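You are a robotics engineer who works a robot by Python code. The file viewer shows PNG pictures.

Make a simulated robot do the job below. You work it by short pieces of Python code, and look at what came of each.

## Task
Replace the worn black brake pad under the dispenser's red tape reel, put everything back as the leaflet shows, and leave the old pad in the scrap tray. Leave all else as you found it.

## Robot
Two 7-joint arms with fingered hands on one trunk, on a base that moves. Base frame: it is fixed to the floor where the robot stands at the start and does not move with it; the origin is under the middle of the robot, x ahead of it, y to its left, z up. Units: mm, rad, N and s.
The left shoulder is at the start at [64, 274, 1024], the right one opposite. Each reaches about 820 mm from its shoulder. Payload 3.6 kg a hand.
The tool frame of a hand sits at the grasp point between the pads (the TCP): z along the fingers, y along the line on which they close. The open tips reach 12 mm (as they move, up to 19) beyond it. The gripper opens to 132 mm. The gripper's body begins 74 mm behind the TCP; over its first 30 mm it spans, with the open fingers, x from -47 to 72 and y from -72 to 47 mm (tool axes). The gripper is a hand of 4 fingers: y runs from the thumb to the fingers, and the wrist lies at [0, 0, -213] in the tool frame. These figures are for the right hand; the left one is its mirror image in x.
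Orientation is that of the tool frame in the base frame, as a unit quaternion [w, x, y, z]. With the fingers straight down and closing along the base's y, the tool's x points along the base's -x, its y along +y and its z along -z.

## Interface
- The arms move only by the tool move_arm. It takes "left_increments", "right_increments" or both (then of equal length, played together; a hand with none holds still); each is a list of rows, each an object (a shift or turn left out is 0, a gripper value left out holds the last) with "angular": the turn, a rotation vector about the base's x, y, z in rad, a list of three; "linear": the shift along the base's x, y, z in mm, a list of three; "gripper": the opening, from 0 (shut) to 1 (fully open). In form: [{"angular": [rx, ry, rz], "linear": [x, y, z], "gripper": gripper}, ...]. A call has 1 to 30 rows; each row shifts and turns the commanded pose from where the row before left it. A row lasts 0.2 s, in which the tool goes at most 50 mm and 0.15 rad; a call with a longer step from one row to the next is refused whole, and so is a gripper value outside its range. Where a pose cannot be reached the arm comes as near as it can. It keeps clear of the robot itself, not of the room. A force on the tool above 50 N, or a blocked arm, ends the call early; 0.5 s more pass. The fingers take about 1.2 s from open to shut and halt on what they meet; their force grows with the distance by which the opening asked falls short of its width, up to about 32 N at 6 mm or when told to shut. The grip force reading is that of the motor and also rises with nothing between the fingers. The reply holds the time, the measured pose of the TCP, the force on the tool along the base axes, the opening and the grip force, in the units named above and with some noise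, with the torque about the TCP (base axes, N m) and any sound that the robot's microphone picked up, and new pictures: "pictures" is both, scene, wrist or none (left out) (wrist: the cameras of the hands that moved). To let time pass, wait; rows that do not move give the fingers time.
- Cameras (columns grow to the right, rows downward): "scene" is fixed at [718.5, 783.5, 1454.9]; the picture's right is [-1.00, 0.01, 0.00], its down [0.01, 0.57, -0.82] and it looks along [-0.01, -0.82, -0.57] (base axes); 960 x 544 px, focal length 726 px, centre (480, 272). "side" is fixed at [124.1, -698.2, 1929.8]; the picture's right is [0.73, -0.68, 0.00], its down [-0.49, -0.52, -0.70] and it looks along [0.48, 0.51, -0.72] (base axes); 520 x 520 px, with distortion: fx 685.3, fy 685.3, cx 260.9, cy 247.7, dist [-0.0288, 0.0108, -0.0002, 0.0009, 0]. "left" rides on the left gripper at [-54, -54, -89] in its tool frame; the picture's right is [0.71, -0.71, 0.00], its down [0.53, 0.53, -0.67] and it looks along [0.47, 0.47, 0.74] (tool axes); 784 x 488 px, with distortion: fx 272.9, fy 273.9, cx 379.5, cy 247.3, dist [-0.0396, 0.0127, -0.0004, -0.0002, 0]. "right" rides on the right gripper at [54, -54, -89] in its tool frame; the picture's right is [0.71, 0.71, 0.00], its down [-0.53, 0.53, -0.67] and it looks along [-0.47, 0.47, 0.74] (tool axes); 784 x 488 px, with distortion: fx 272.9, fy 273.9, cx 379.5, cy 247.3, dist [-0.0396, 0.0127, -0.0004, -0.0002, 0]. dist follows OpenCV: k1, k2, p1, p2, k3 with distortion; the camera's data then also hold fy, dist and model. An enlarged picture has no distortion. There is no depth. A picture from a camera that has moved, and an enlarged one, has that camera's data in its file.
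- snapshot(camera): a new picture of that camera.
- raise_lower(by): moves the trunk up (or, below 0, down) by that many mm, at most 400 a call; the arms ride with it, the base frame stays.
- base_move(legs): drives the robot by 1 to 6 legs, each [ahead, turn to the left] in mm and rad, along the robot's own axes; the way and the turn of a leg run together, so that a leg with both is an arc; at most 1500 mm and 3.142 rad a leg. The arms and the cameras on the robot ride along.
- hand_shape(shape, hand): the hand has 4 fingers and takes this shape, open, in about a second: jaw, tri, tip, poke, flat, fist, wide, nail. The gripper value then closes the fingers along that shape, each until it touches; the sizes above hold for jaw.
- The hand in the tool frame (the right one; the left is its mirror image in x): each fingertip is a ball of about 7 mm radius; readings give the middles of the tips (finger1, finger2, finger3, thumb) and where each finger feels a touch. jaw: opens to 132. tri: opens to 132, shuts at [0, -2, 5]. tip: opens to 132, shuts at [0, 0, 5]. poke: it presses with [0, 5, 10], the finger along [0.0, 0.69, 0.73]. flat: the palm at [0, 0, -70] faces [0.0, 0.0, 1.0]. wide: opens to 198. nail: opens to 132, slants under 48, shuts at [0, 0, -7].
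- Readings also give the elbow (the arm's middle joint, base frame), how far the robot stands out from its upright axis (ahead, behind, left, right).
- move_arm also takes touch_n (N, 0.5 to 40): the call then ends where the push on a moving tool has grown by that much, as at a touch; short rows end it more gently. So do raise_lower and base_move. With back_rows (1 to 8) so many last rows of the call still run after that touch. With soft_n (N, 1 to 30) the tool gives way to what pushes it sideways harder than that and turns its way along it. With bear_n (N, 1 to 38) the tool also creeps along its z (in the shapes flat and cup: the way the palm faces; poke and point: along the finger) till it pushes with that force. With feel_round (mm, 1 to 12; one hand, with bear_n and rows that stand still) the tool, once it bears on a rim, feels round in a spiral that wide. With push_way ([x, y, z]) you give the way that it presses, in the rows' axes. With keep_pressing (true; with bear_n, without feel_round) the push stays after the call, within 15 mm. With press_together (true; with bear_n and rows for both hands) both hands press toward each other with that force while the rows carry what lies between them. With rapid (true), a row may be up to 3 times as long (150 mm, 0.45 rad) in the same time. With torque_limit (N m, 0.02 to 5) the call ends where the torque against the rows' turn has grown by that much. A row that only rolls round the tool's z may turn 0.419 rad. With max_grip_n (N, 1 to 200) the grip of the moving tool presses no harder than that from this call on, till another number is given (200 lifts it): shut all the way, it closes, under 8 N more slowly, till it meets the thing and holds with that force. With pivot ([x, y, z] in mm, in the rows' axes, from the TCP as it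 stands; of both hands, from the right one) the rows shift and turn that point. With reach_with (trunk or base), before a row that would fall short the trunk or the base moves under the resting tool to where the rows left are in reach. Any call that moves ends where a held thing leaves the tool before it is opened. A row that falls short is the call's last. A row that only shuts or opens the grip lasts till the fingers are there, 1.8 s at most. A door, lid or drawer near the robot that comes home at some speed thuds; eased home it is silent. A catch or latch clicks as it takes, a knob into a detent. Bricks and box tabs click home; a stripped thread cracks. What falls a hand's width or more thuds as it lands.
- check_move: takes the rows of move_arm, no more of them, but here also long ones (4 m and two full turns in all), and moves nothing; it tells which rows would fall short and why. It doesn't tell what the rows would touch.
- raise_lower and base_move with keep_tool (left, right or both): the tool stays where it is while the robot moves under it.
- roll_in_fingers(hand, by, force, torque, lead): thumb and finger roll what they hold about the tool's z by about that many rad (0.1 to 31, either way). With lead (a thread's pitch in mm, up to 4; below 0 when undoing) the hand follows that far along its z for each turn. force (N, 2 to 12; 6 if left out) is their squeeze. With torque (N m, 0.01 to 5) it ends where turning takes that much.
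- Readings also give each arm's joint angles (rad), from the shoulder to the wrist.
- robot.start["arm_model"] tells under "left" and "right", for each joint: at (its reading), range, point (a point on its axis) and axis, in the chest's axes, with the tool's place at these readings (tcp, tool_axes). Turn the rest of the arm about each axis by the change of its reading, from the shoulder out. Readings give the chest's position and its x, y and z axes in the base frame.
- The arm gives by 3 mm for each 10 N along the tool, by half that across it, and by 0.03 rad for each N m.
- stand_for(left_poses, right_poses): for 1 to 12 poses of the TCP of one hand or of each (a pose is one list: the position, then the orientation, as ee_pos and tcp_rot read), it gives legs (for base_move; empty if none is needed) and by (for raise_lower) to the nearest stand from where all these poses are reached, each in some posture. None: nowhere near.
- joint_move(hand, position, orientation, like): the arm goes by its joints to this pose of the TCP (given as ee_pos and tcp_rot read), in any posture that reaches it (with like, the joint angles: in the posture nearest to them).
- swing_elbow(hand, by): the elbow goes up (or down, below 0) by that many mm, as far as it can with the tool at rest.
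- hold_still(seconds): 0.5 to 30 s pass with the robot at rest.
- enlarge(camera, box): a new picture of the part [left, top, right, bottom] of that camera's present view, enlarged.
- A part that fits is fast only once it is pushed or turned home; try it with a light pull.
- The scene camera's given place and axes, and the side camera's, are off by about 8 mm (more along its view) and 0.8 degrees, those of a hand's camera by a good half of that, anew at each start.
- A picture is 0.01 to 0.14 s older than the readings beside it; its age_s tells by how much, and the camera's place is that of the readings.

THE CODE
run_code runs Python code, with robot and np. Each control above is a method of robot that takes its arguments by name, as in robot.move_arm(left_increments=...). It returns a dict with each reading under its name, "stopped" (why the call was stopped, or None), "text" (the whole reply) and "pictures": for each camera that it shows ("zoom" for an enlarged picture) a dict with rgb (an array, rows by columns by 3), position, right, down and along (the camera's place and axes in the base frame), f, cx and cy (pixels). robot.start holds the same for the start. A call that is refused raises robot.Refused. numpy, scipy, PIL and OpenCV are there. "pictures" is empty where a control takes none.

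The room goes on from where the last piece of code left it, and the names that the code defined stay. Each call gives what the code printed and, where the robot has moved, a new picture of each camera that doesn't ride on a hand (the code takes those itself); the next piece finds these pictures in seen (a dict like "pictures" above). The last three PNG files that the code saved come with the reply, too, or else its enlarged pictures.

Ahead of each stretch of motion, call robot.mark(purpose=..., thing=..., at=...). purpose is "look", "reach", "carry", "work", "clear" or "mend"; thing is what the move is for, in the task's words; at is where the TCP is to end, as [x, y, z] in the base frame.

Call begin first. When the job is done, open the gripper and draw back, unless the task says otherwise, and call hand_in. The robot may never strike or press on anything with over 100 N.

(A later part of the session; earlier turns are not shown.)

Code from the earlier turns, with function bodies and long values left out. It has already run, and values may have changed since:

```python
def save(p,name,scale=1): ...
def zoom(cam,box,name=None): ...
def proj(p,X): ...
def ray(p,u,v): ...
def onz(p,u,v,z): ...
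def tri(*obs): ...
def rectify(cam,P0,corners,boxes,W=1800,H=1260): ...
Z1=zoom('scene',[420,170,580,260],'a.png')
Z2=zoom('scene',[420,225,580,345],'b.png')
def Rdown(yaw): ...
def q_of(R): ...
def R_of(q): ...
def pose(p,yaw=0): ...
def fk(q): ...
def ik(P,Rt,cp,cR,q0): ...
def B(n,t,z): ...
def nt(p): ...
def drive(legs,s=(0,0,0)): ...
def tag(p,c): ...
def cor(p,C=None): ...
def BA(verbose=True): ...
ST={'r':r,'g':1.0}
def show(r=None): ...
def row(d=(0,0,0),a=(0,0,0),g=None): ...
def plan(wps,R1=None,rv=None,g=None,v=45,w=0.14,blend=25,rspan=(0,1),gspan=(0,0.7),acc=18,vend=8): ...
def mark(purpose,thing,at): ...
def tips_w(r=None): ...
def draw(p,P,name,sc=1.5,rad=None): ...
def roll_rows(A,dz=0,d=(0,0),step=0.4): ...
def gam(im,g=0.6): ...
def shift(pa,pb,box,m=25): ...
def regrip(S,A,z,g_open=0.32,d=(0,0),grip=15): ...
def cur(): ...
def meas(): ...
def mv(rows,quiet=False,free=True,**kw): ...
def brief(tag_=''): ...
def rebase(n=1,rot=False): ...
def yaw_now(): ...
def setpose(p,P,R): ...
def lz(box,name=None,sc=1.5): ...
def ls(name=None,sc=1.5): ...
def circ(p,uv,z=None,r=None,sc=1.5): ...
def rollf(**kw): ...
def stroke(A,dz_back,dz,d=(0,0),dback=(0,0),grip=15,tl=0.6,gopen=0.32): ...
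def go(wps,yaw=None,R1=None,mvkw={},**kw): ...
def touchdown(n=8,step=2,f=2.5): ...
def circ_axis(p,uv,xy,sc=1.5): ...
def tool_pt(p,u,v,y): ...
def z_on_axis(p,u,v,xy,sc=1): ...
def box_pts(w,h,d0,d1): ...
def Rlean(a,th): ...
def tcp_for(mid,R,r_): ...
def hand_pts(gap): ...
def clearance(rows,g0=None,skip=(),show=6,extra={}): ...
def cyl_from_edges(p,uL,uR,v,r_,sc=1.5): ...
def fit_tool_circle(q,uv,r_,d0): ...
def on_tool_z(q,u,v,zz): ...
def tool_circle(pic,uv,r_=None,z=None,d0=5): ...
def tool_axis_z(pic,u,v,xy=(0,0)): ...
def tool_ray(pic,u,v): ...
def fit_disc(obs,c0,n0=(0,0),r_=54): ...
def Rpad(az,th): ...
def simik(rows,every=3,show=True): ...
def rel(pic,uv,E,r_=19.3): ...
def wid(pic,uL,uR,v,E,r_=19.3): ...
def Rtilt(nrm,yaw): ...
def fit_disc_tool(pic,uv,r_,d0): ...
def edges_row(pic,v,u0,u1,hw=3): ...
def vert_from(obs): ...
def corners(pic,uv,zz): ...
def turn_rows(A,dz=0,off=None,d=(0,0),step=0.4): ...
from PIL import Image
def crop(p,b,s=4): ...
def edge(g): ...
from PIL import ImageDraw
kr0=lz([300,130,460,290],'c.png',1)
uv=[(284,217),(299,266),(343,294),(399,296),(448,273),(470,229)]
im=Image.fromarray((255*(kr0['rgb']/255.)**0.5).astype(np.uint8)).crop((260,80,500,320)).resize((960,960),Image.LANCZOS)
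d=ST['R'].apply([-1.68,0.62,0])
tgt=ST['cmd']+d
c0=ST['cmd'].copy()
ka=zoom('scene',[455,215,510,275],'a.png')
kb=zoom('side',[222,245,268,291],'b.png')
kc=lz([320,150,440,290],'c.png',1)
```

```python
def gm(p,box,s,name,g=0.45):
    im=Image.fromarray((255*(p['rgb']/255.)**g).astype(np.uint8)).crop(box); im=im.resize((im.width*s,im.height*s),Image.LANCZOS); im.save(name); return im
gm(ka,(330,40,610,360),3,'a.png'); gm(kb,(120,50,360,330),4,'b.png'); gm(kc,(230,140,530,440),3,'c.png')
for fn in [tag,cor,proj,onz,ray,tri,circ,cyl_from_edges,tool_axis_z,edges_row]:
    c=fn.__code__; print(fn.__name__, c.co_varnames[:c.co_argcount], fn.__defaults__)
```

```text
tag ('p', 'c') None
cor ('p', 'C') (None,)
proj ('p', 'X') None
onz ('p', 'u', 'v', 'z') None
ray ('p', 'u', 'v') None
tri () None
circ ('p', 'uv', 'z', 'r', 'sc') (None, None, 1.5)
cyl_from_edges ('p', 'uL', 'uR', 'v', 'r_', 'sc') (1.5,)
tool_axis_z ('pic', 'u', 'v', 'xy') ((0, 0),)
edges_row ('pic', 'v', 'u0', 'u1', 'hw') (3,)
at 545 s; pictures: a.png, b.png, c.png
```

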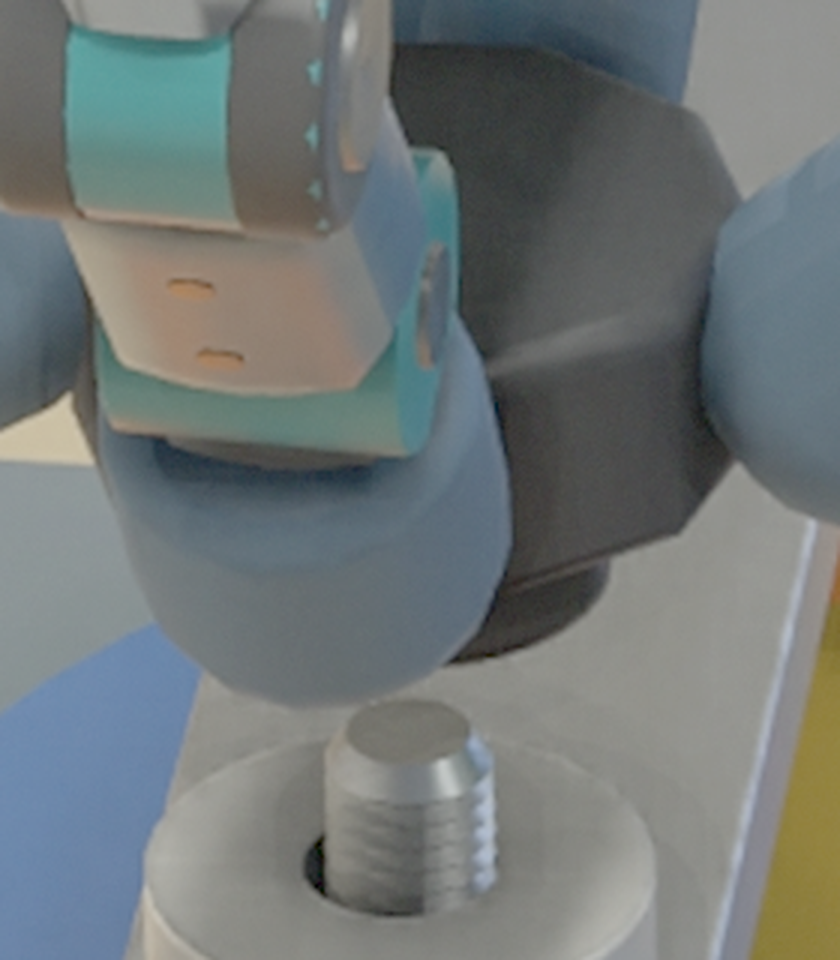

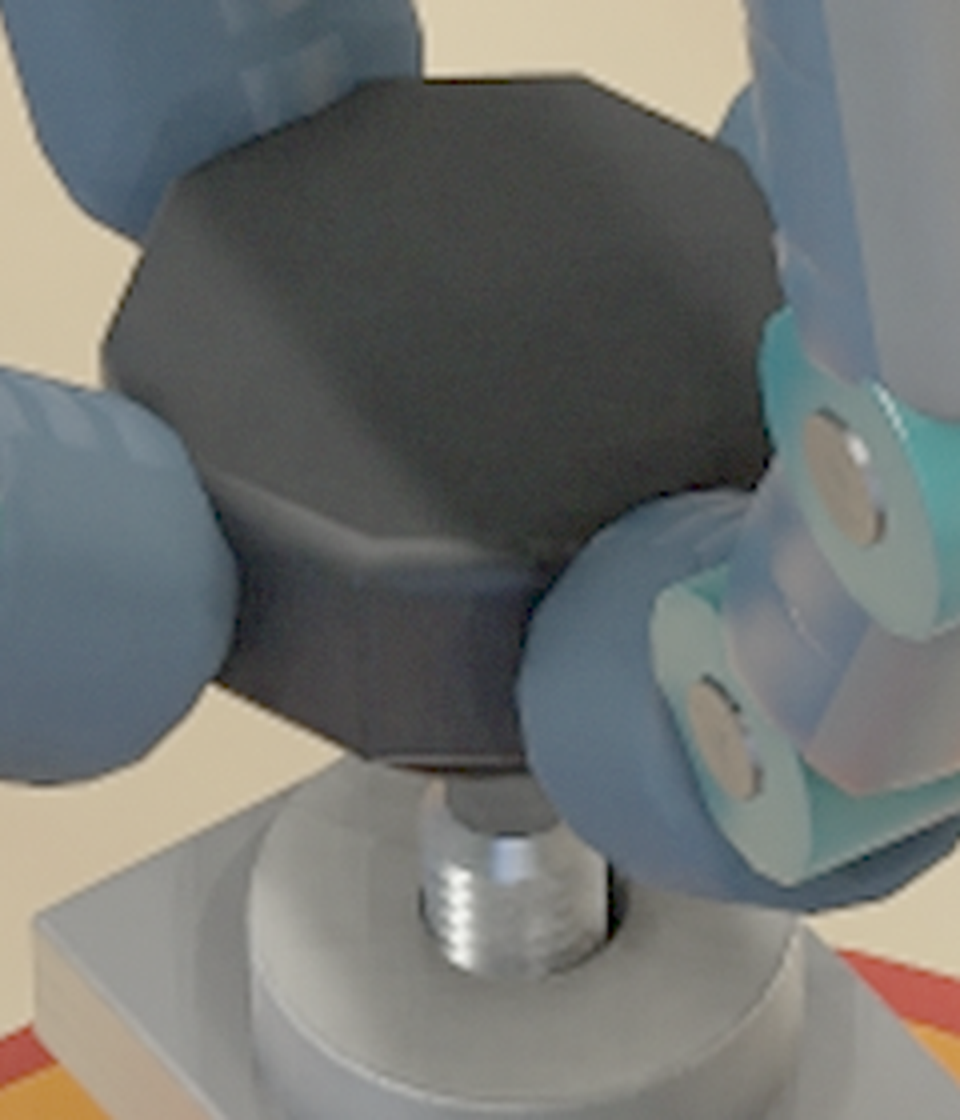

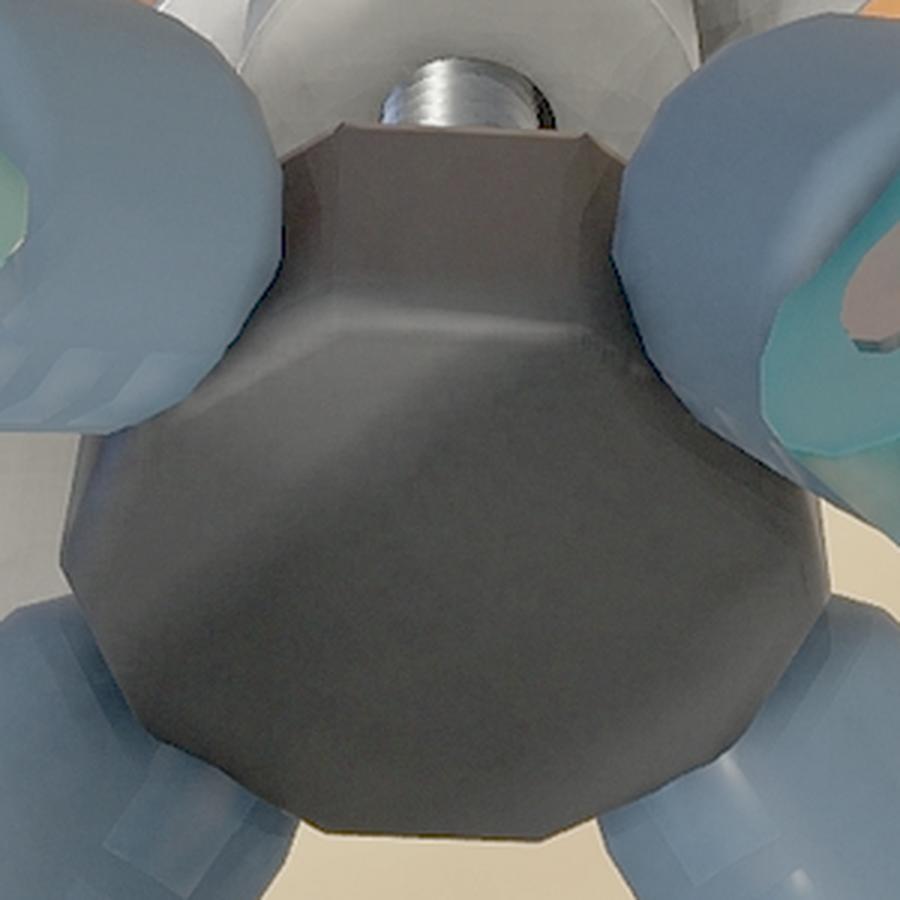

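```python
from scipy.optimize import least_squares
from scipy.spatial.transform import Rotation as Rot
Pa=cor(tag(ka,'scene')); Pb=cor(tag(kb,'side'))
ua=lambda x,y:np.array([330+x/3-0.33,40+y/3-0.33]); ub=lambda x,y:np.array([120+x/4-0.37,50+y/4-0.37])
# spindle axis
def axis_line(P,uv):
    r_=ray(P,*uv); 
    d=r_[1] if isinstance(r_,tuple) else r_
    return np.array(P['position'],float),np.array(d,float)
def vfit(obs):
    A=[];b=[]
    for P,uv in obs:
        o,d=axis_line(P,uv); n=np.array([-d[1],d[0]]); n/=np.linalg.norm(n); A.append(n); b.append(n@o[:2])
    return np.linalg.lstsq(np.array(A),np.array(b),rcond=None)[0]
S=vfit([(Pa,ua(412,850)),(Pb,ub(514,890))]); print('spindle',S)
topa=[(540,47),(695,110)]; bota=[(683,533),(73,398)]
topb=[(372,80),(582,75),(740,150),(180,178),(103,350)]; botb=[(365,758)]
def model(x,lev,r_):
    an=x[3]+np.arange(10)*np.pi/5
    L=np.stack([r_*np.cos(an),r_*np.sin(an),np.full(10,lev)],1)
    return Rot.from_rotvec([x[4],x[5],0]).apply(L)+x[:3]
def res(x):
    out=[]
    for P,uf,pts,lev in [(Pa,ua,topa,19.5),(Pa,ua,bota,8.3),(Pb,ub,topb,19.5),(Pb,ub,botb,8.3)]:
        U=np.array([proj(P,X) for X in model(x,lev,x[6])]).reshape(10,-1)[:,:2]
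        for q in pts:
            q=uf(*q); k=np.argmin(np.linalg.norm(U-q,axis=1)); out+=list(U[k]-q)
    an=np.linspace(0,2*np.pi,360)
    C=Rot.from_rotvec([x[4],x[5],0]).apply(np.stack([8.5*np.cos(an),8.5*np.sin(an),0*an+0.3],1))+x[:3]
    U=np.array([proj(Pa,X) for X in C]).reshape(360,-1)[:,:2]
    out.append(U[:,0].max()-ua(610,570)[0]); out.append(U[:,1].max()-ua(430,661)[1])
    out+= [x[4]*10,x[5]*10]
    return np.array(out)
best=None
for y0 in np.arange(0,0.63,0.12):
    s=least_squares(res,[S[0],S[1],966,y0,0,0,15.9],x_scale=[1,1,1,.1,.05,.05,1])
    if best is None or s.cost<best.cost: best=s
print(best.x.round(3), np.round(best.fun,1))
print('tip', onz(Pa,*ua(410,730),956.5), [ (z,onz(Pa,*ua(410,730),z)[:2].round(1)) for z in (956,957,958)])
```

```text
spindle [719.41018492  -8.10731563]
[ 7.18879e+02 -7.62800e+00  9.66170e+02  5.42000e-01 -2.30000e-02
 -3.00000e-03  1.55300e+01] [ 1.1 -1.4  2.4  0.9 -2.2 -0.3  3.2  1.8 -4.7  0.4 -1.4 -0.8  5.1  1.7
 -1.3  1.   1.4 -3.5  3.1 -0.4 -2.5  0.1 -0.2 -0. ]
tip [719.42294497  -8.66534036 956.5       ] [(956, array([719.4,  -9.5])), (957, array([719.4,  -7.9])), (958, array([719.4,  -6.3]))]
at 545 s; pictures: none, as the robot has not moved
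```

```python
mv([row((0.4,-0.4,-3)),row((0.25,-0.25,-3)),row((0,0,-1.5))],quiet=True)
brief('near')
ka=zoom('scene',[455,215,510,275]); kb=zoom('side',[222,245,268,291]); kc=lz([320,150,440,290])
gm(ka,(330,40,610,360),3,'a.png'); gm(kb,(120,50,360,330),4,'b.png')
```

```text
near t=546.5 cmd=[718.2  -7.8 976.5] err=[-1.4  0.4  0.1] rerr=[-0.002  0.004 -0.017] yaw=2.95 F=[0.3, 0.4, -0.6] mF=None Tz=0.0 gap=26.3 grip=14.0 q7=2.391 off=(-0.1,0.3)
at 546 s; pictures: scene, side, a.png, b.png
```

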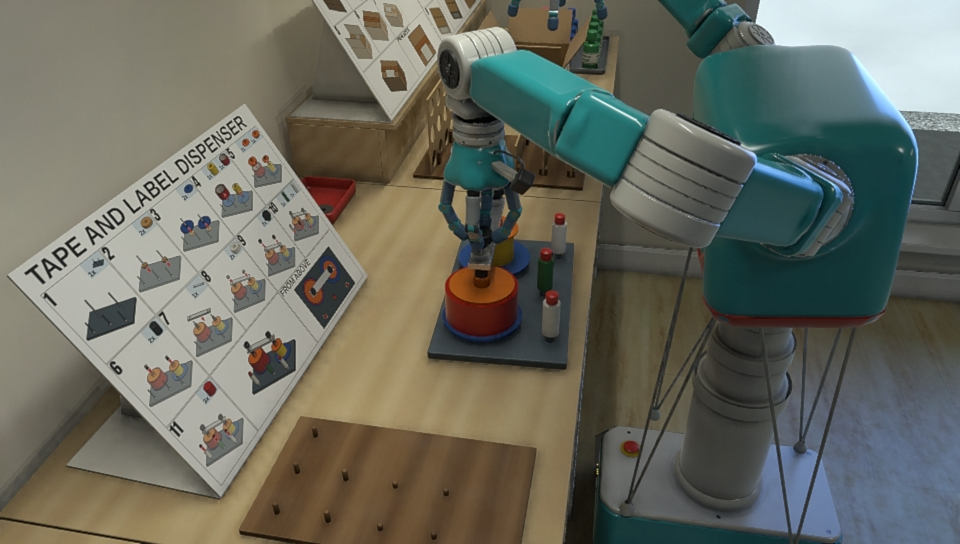

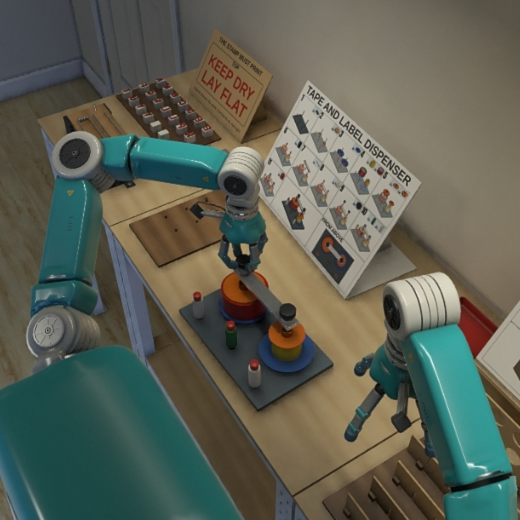

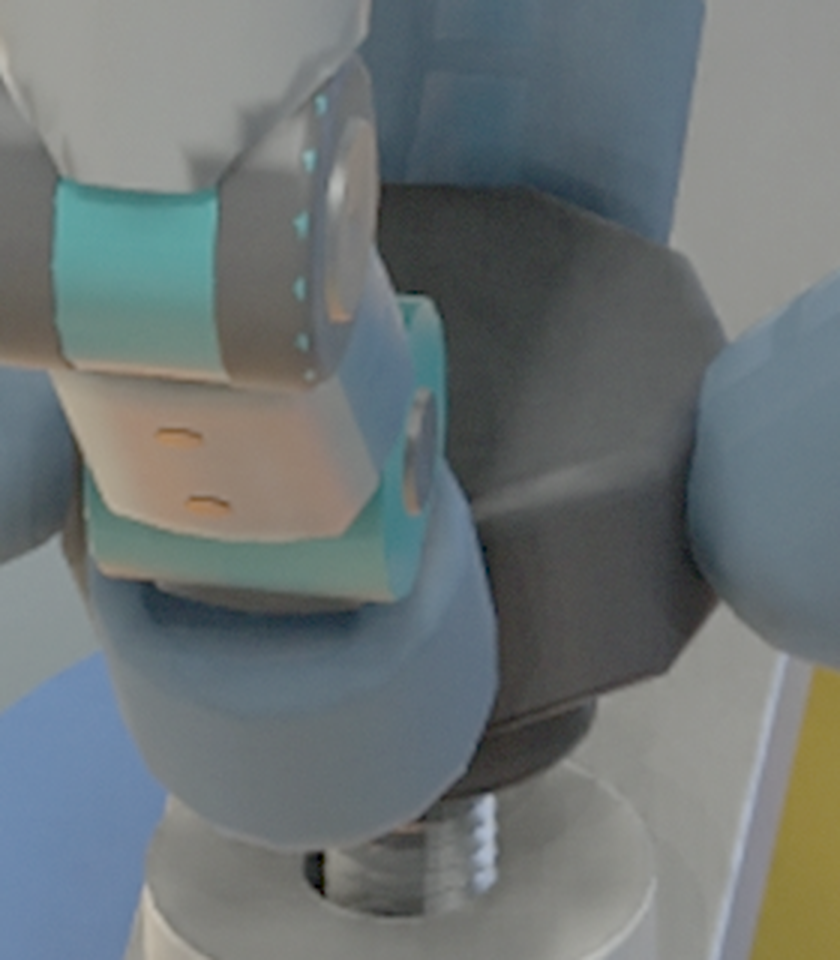

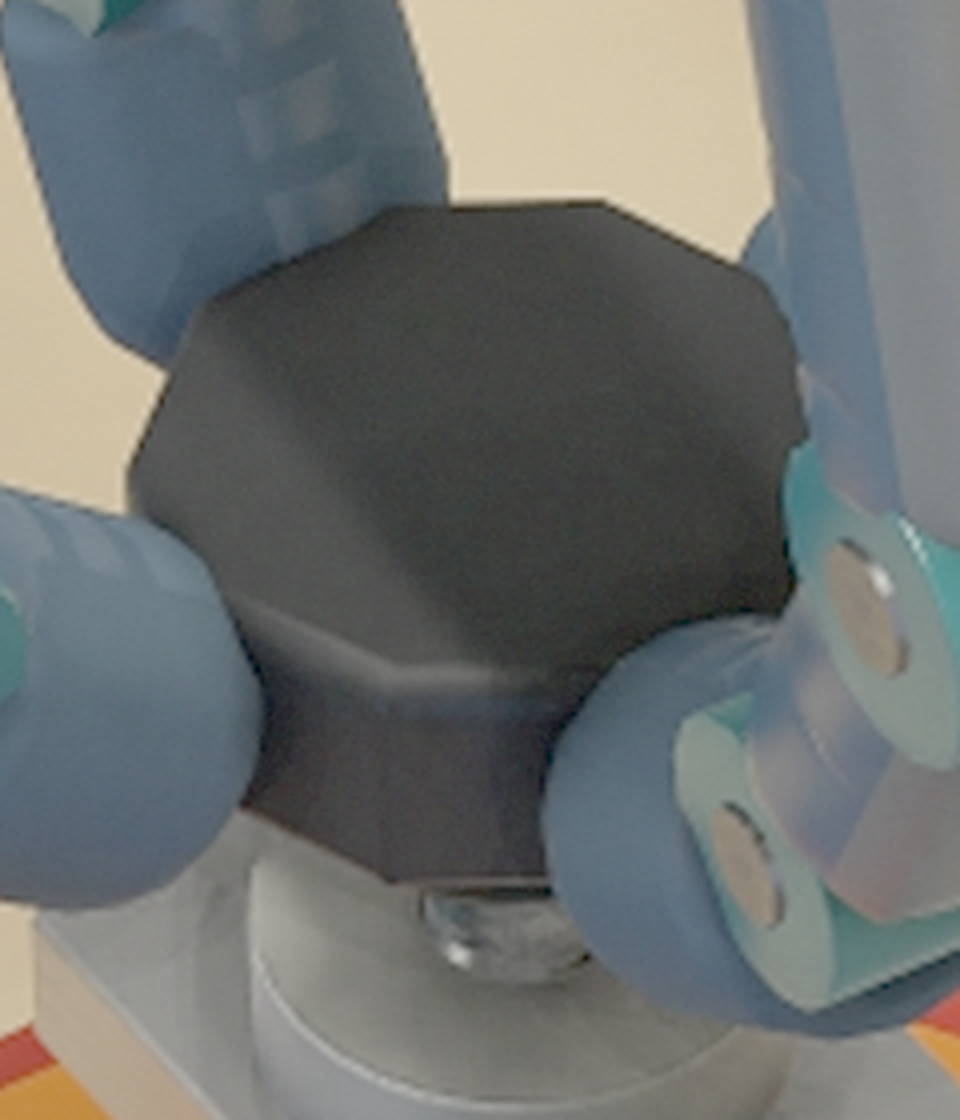

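```python
r=mv([row((0,0,-1)) for _ in range(8)],quiet=True,touch_n=4)
brief('touch'); print(ST['r']['text'][-400:])
ka2=zoom('scene',[455,215,510,275]); kb2=zoom('side',[222,245,268,291]); kc2=lz([320,150,440,290])
gm(ka2,(330,40,610,360),3,'a.png'); gm(kb2,(120,50,360,330),4,'b.png')
```

```text
STOPPED: stopped in row 7 (left hand): the force on the tool changed by as much as was asked; the commanded pose now lies on the row's line, as far along as the tool got | off [-0.9  0.6  4.1] [-0.002  0.004 -0.017]
touch t=548.4 cmd=[718.2  -7.8 968.5] err=[-0.9  0.6  4.1] rerr=[-0.002  0.004 -0.017] yaw=2.95 F=[0.8, 0.2, 3.2] mF=None Tz=0.0 gap=26.5 grip=14.2 q7=2.396 off=(-0.1,0.3)
wn, up): [-279.0, 397.0]
robot x, y, heading: [238.9, -230.3, -0.177]
stands out: [487.0, 261.0, 579.0, 470.0]
chest position: [260.4, -234.2, 1002.2]
chest axes: [[0.9778, -0.1763, -0.1129], [0.1774, 0.9841, 0.0], [0.1111, -0.02, 0.9936]]
stopped in row 7 (left hand): the force on the tool changed by as much as was asked; the commanded pose now lies on the row's line, as far along as the tool got
at 548 s; pictures: scene, side, a.png, b.png
```

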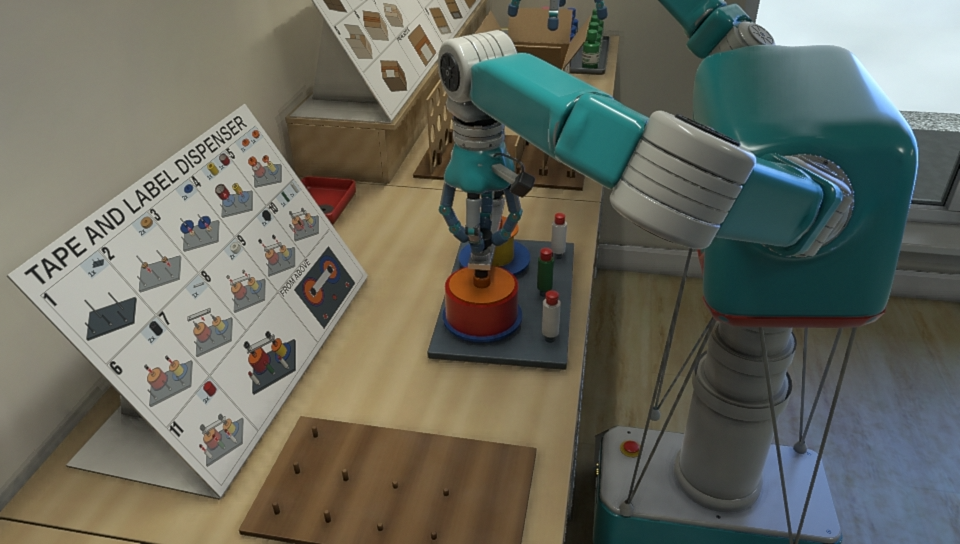

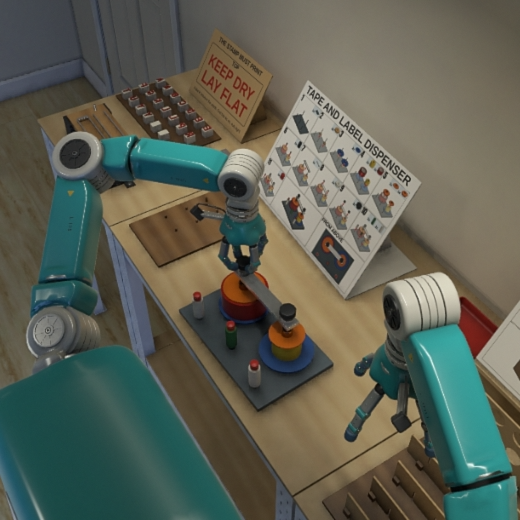

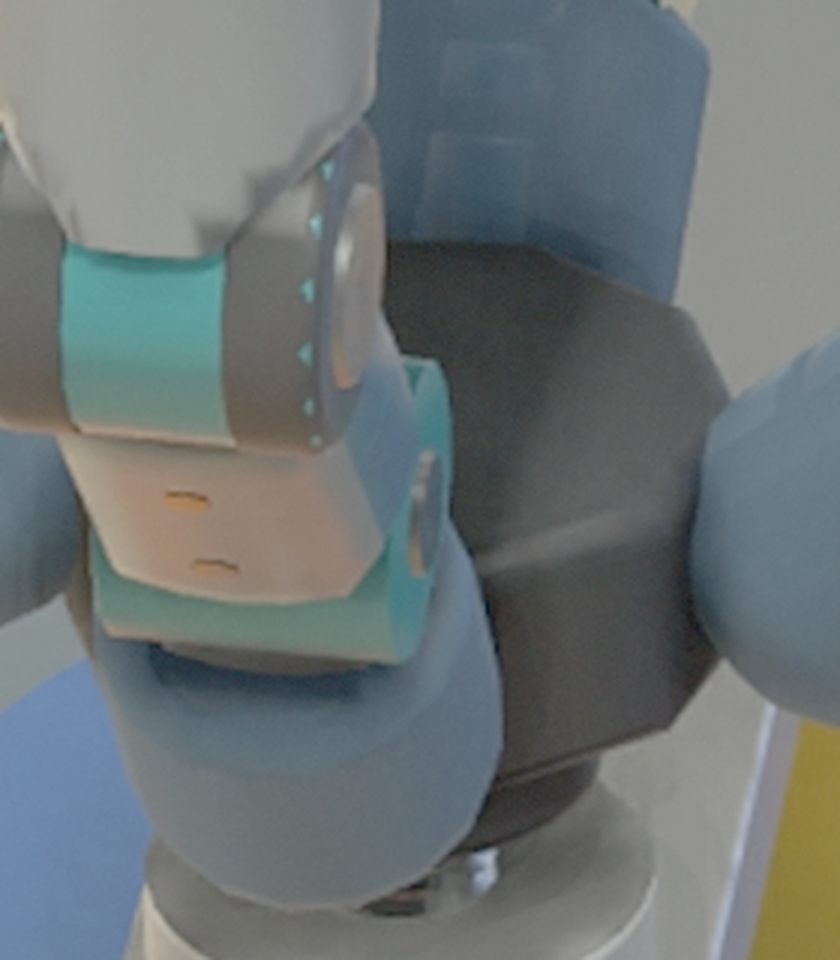

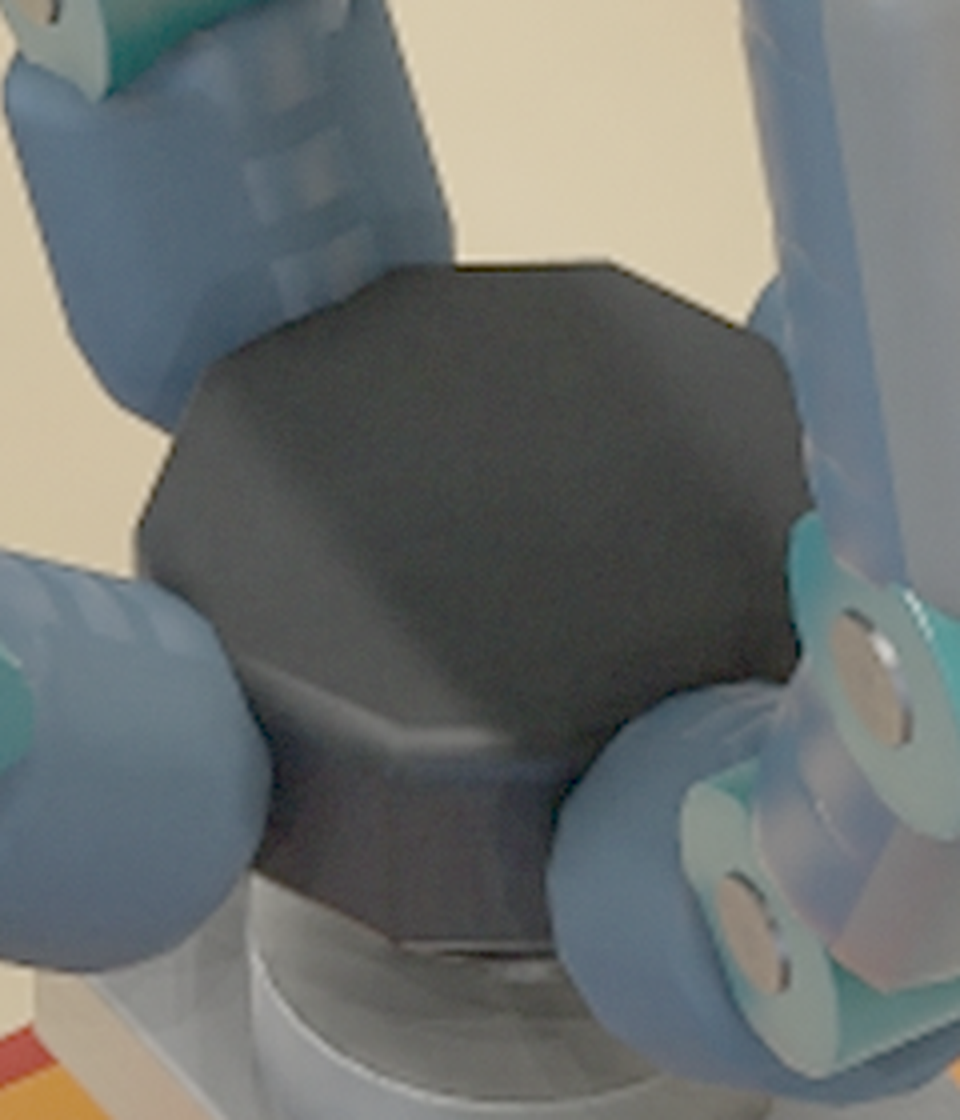

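```python
def panel(p,box=(465,226,497,266),size=(400,500),name=''):
    s=p['f']/726.
    u=lambda x:(x-480)*s+p['cx']; v=lambda y:(y-272)*s+p['cy']
    im=Image.fromarray((255*(p['rgb']/255.)**0.5).astype(np.uint8)).transform(size,Image.EXTENT,(u(box[0]),v(box[1]),u(box[2]),v(box[3])),Image.BICUBIC)
    d=ImageDraw.Draw(im); d.text((15,3),name,fill=(255,255,0))
    for y in range(0,size[1],50): d.line((0,y,12,y),fill=(255,0,0))
    return im
def panels(ps,name='m.png',**kw):
    ims=[panel(p,name=n,**kw) for n,p in ps]
    W=Image.new('RGB',(sum(i.width for i in ims),ims[0].height)); x=0
    for i in ims: W.paste(i,(x,0)); x+=i.width
    W.save(name)
panels([('Z2',Z2),('Z1',Z1),('touch',ka2)],box=(465,216,497,266),size=(512,800))
```

```text
at 548 s; pictures: m.png
```

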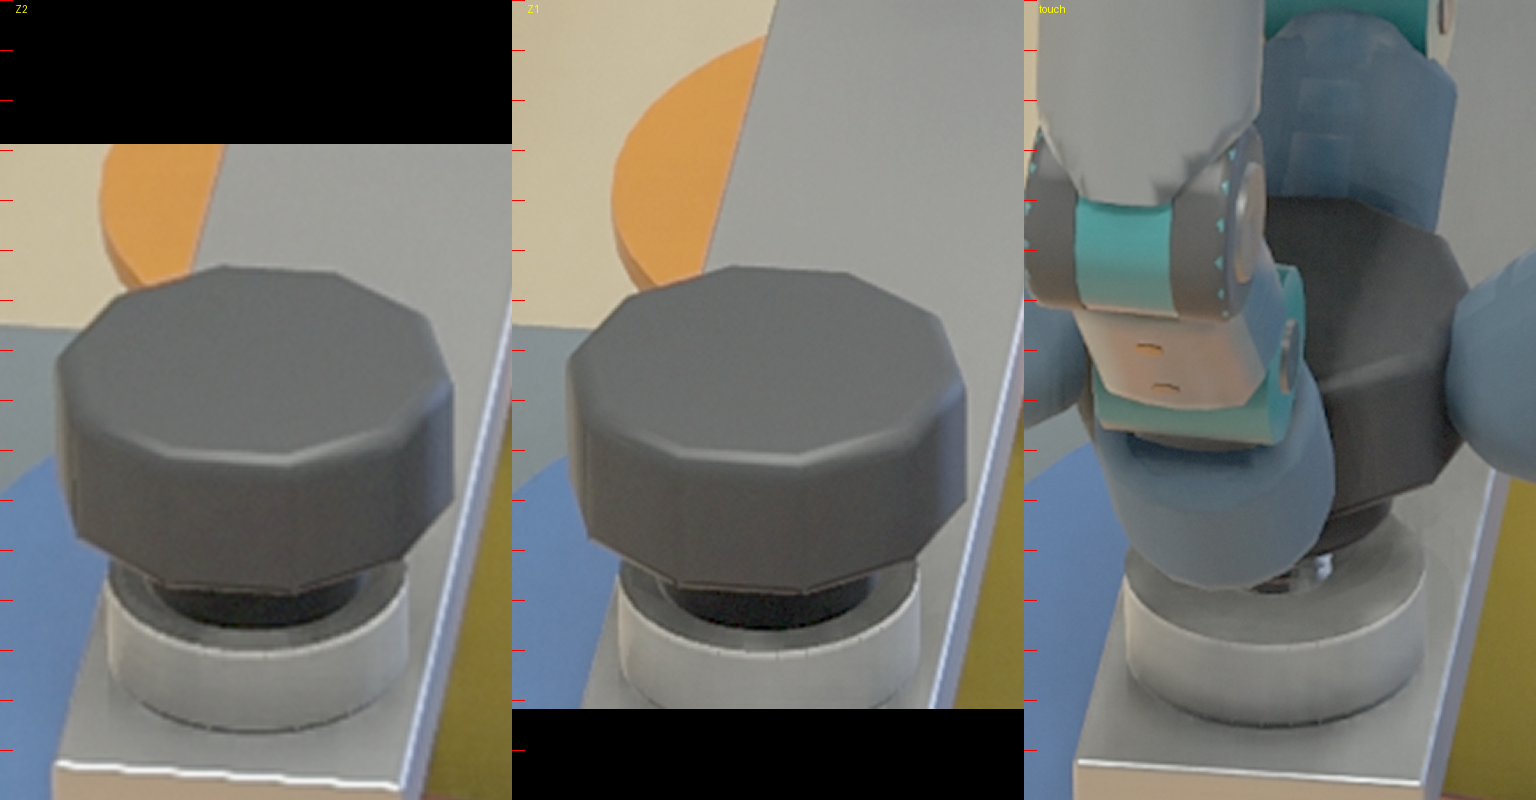

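```python
ST['cmd'][2]=972.4
mark('work','second black knob: screw it down on the red-side spindle',(717.8,-7.5,966))
r=mv([row((0,0,0),(0,0,0.1)) for _ in range(5)]+[row(),row()],quiet=True,bear_n=7)
ST['yaw']=3.45
brief('back-turn'); print([l for l in ST['r']['text'].split('\n') if 'left' not in l[:5] and 'right' not in l[:5]][-4:])
ka3=zoom('scene',[455,215,510,275])
panels([('Z2',Z2),('touch',ka2),('back',ka3)],box=(465,216,497,266),size=(512,800))
```

```text
back-turn t=550.3 cmd=[718.2  -7.8 972.4] err=[-1.  -1.1  0.7] rerr=[-0.001 -0.004 -0.038] yaw=-2.83 F=[1.7, -0.6, 6.6] mF=[1.5, -0.44, 6.72] Tz=-0.6 gap=26.8 grip=14.3 q7=2.873 off=(0.7,-0.7)
['robot x, y, heading: [238.9, -230.3, -0.177]', 'stands out: [485.0, 261.0, 579.0, 471.0]', 'chest position: [260.3, -234.4, 1002.2]', 'chest axes: [[0.9779, -0.1762, -0.1128], [0.1774, 0.9841, 0.0003], [0.111, -0.0203, 0.9936]]']
at 550 s; pictures: scene, side, m.png
```

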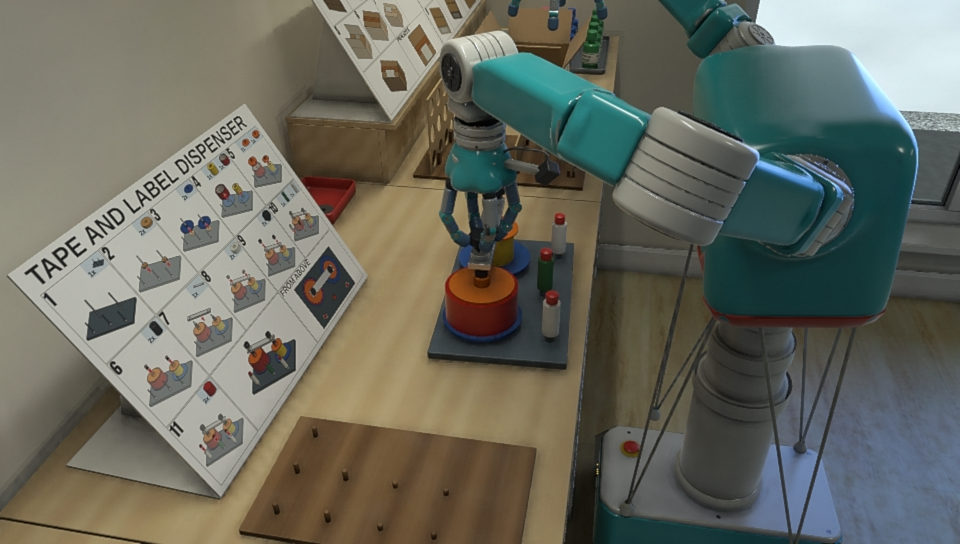

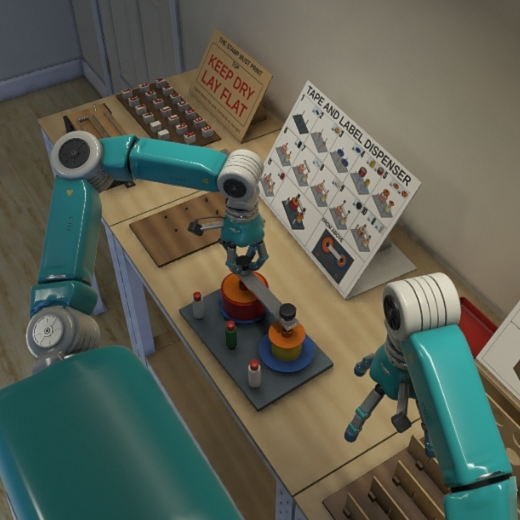

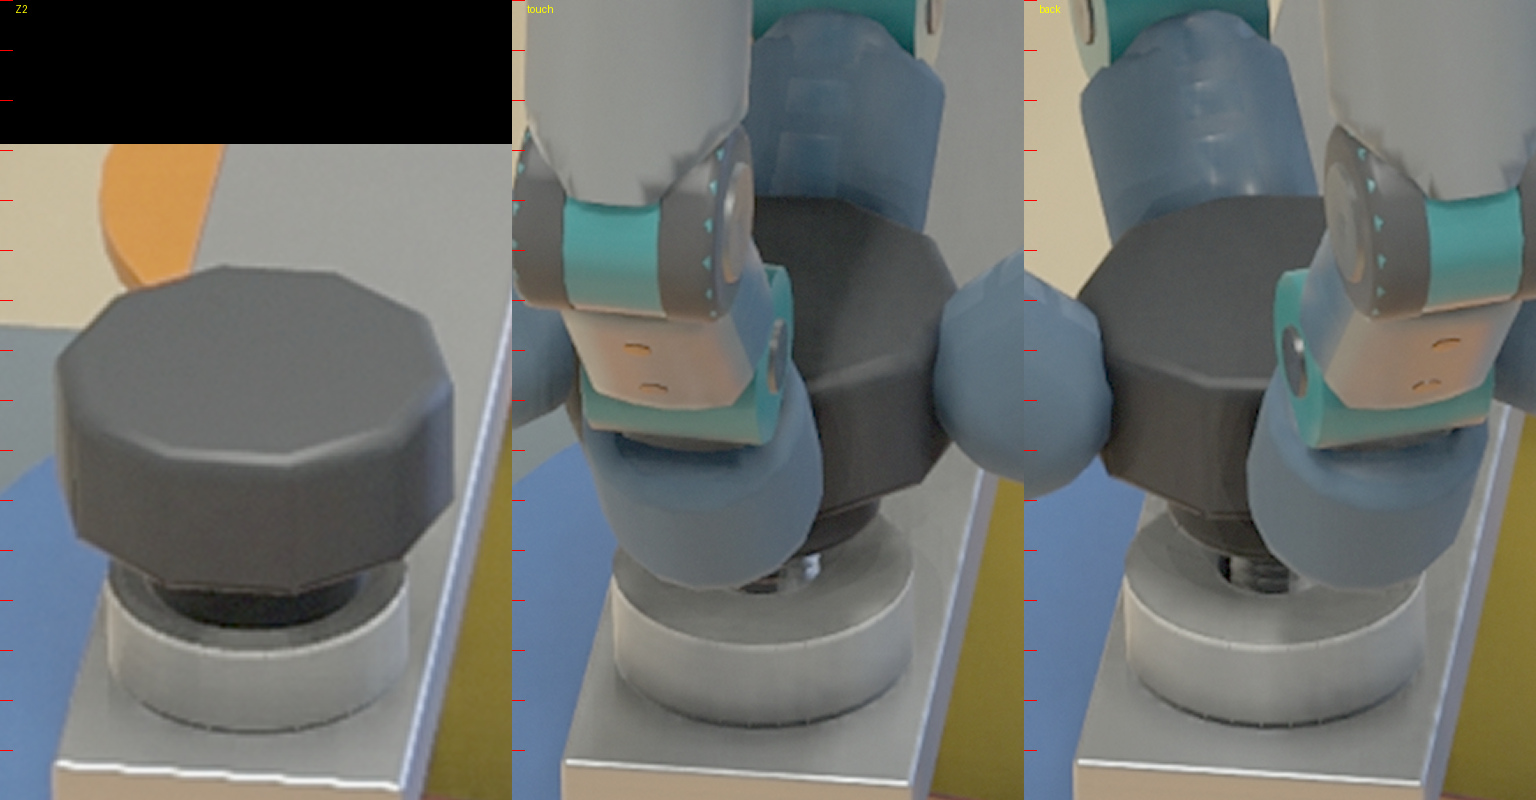

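```python
r=mv(roll_rows(-5.85,-0.6,(-0.3,0.0)),quiet=True,bear_n=3,torque_limit=0.95)
ST['yaw']=3.45-5.85
brief('stroke1'); print(ST['r']['stopped'])
ka4=zoom('scene',[455,215,510,275])
panels([('Z2',Z2),('back',ka3),('s1',ka4)],box=(465,216,497,266),size=(512,800))
```

```text
stroke1 t=554.3 cmd=[717.8  -7.8 971.8] err=[ 0.9 -1.  -0.1] rerr=[-0.007 -0.003 -0.02 ] yaw=-2.40 F=[0.7, -1.1, 2.1] mF=None Tz=0.02 gap=27.5 grip=13.9 q7=-2.831 off=(0.0,0.3)
None
at 554 s; pictures: scene, side, m.png
```

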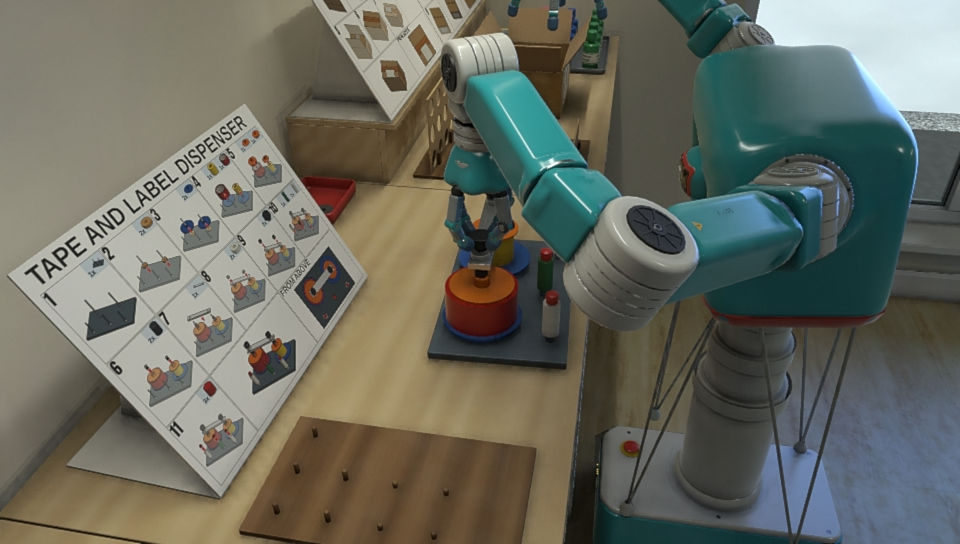

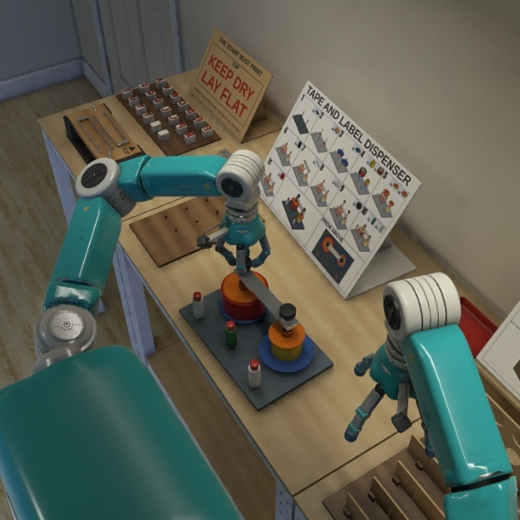

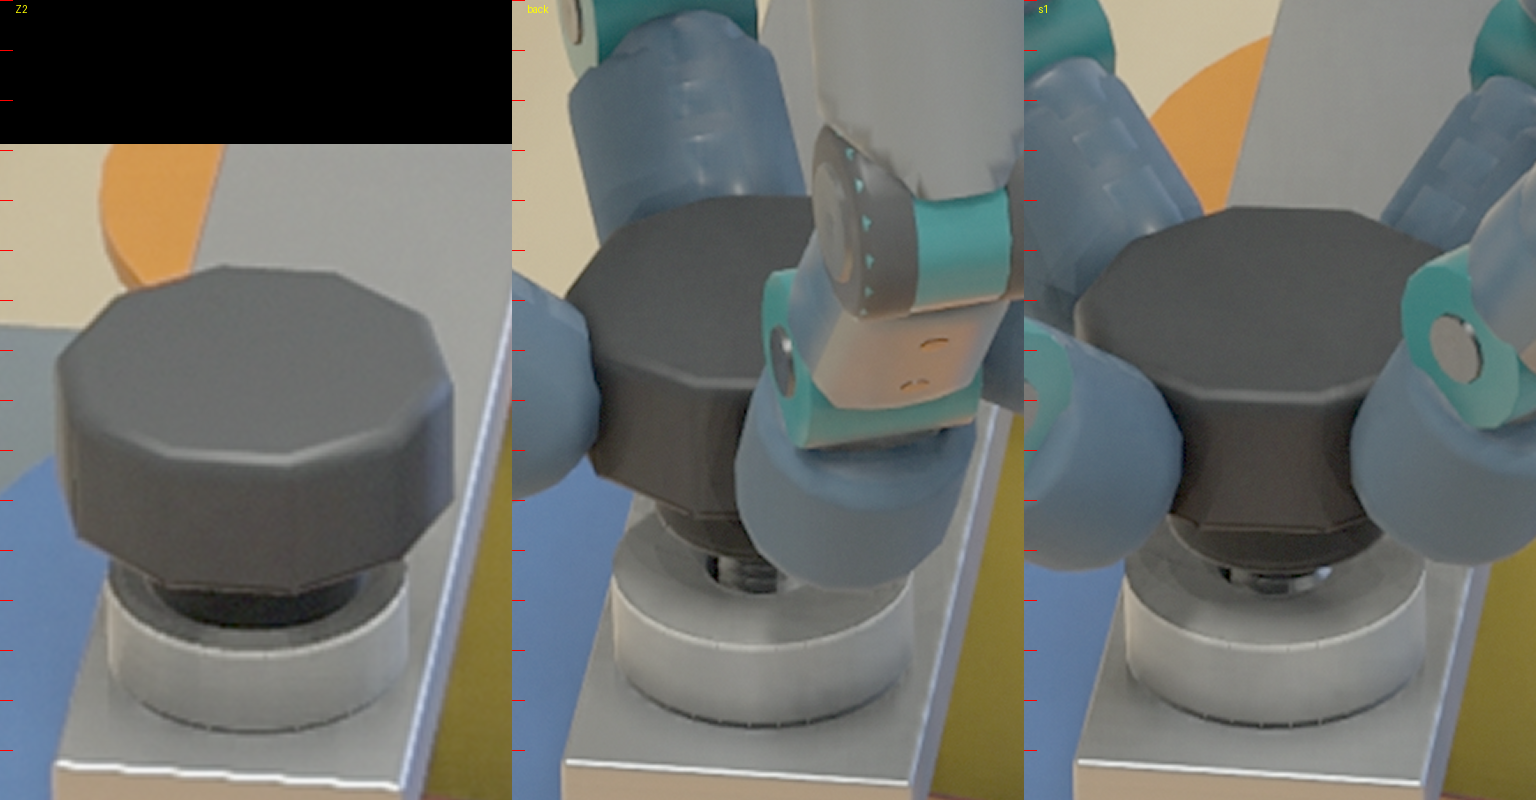

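```python
ST['cmd'][2]=971.2
for i in range(3):
    stroke(-5.4,-0.4 if i==0 else 0,-1.07,(0,0),(0.0,-0.2) if i==0 else (0,0),15,0.3,0.33)
    if ST['r']['stopped']:
        print(ST['r']['stopped']); break
ka5=zoom('scene',[455,215,510,275])
panels([('Z2',Z2),('s1',ka4),('s4',ka5)],box=(465,216,497,266),size=(512,800))
```

```text
back t=558.9 cmd=[717.8  -8.1 970.8] err=[-1.  -0.5 -0. ] rerr=[-0.006  0.002 -0.013] yaw=3.00 F=[-0.4, 0.5, 0.5] mF=None Tz=0.0 gap=43.5 grip=0.1 q7=2.477 off=(-0.3,0.8)
shut t=560.8 cmd=[717.8  -8.1 970.8] err=[-1.  -0.6 -0.4] rerr=[-0.004  0.    -0.021] yaw=3.00 F=[-0.5, 0.2, -0.2] mF=[0.07, -0.08, -0.05] Tz=-0.03 gap=26.9 grip=15.0 q7=2.473 off=(0.5,-0.2)
turned t=564.3 cmd=[717.8  -8.1 969.7] err=[-1.1 -0.7  0.3] rerr=[-0.007  0.002 -0.016] yaw=-2.40 F=[-0.7, -2.6, -0.3] mF=[0.08, -2.49, -0.18] Tz=0.02 gap=26.9 grip=15.4 q7=-2.84 off=(0.5,-0.2)
back t=568.9 cmd=[717.8  -8.1 969.7] err=[-0.4  1.5  0.6] rerr=[-0.002 -0.002 -0.015] yaw=3.00 F=[0.3, 0.1, -0.1] mF=None Tz=0.01 gap=43.4 grip=0.1 q7=2.48 off=(0.0,0.5)
shut t=570.2 cmd=[717.8  -8.1 969.7] err=[-0.1  1.8  0.5] rerr=[-0.002  0.    -0.017] yaw=3.00 F=[-1.1, 0.6, -0.4] mF=[-0.01, -0.2, 0.26] Tz=-0.06 gap=26.4 grip=11.3 q7=2.477 off=(0.1,0.1)
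turned t=573.8 cmd=[717.8  -8.1 968.7] err=[-1.2  0.2 -0.4] rerr=[-0.004 -0.001 -0.016] yaw=-2.40 F=[-0.2, 0.0, -0.5] mF=[0.02, 0.65, 0.27] Tz=0.0 gap=26.2 grip=13.1 q7=-2.833 off=(-0.3,0.1)
back t=578.4 cmd=[717.8  -8.1 968.7] err=[-1.2  0.2 -0.3] rerr=[-0.004  0.002 -0.019] yaw=3.00 F=[-0.8, -0.2, -0.1] mF=None Tz=0.01 gap=42.8 grip=0.0 q7=2.478 off=(-0.4,0.0)
shut t=579.8 cmd=[717.8  -8.1 968.7] err=[-1.3 -0.  -0.5] rerr=[-0.004  0.002 -0.019] yaw=3.00 F=[0.3, -0.3, 0.4] mF=[0.03, -0.11, 0.35] Tz=-0.07 gap=25.9 grip=15.0 q7=2.478 off=(0.3,-1.1)
turned t=583.3 cmd=[717.8  -8.1 967.6] err=[ 0.1 -0.3  0.4] rerr=[-0.004  0.    -0.018] yaw=-2.40 F=[0.1, 0.5, 0.5] mF=[-0.54, 1.33, -0.04] Tz=-0.03 gap=25.9 grip=15.2 q7=-2.84 off=(0.3,0.1)
at 583 s; pictures: scene, side, m.png
```

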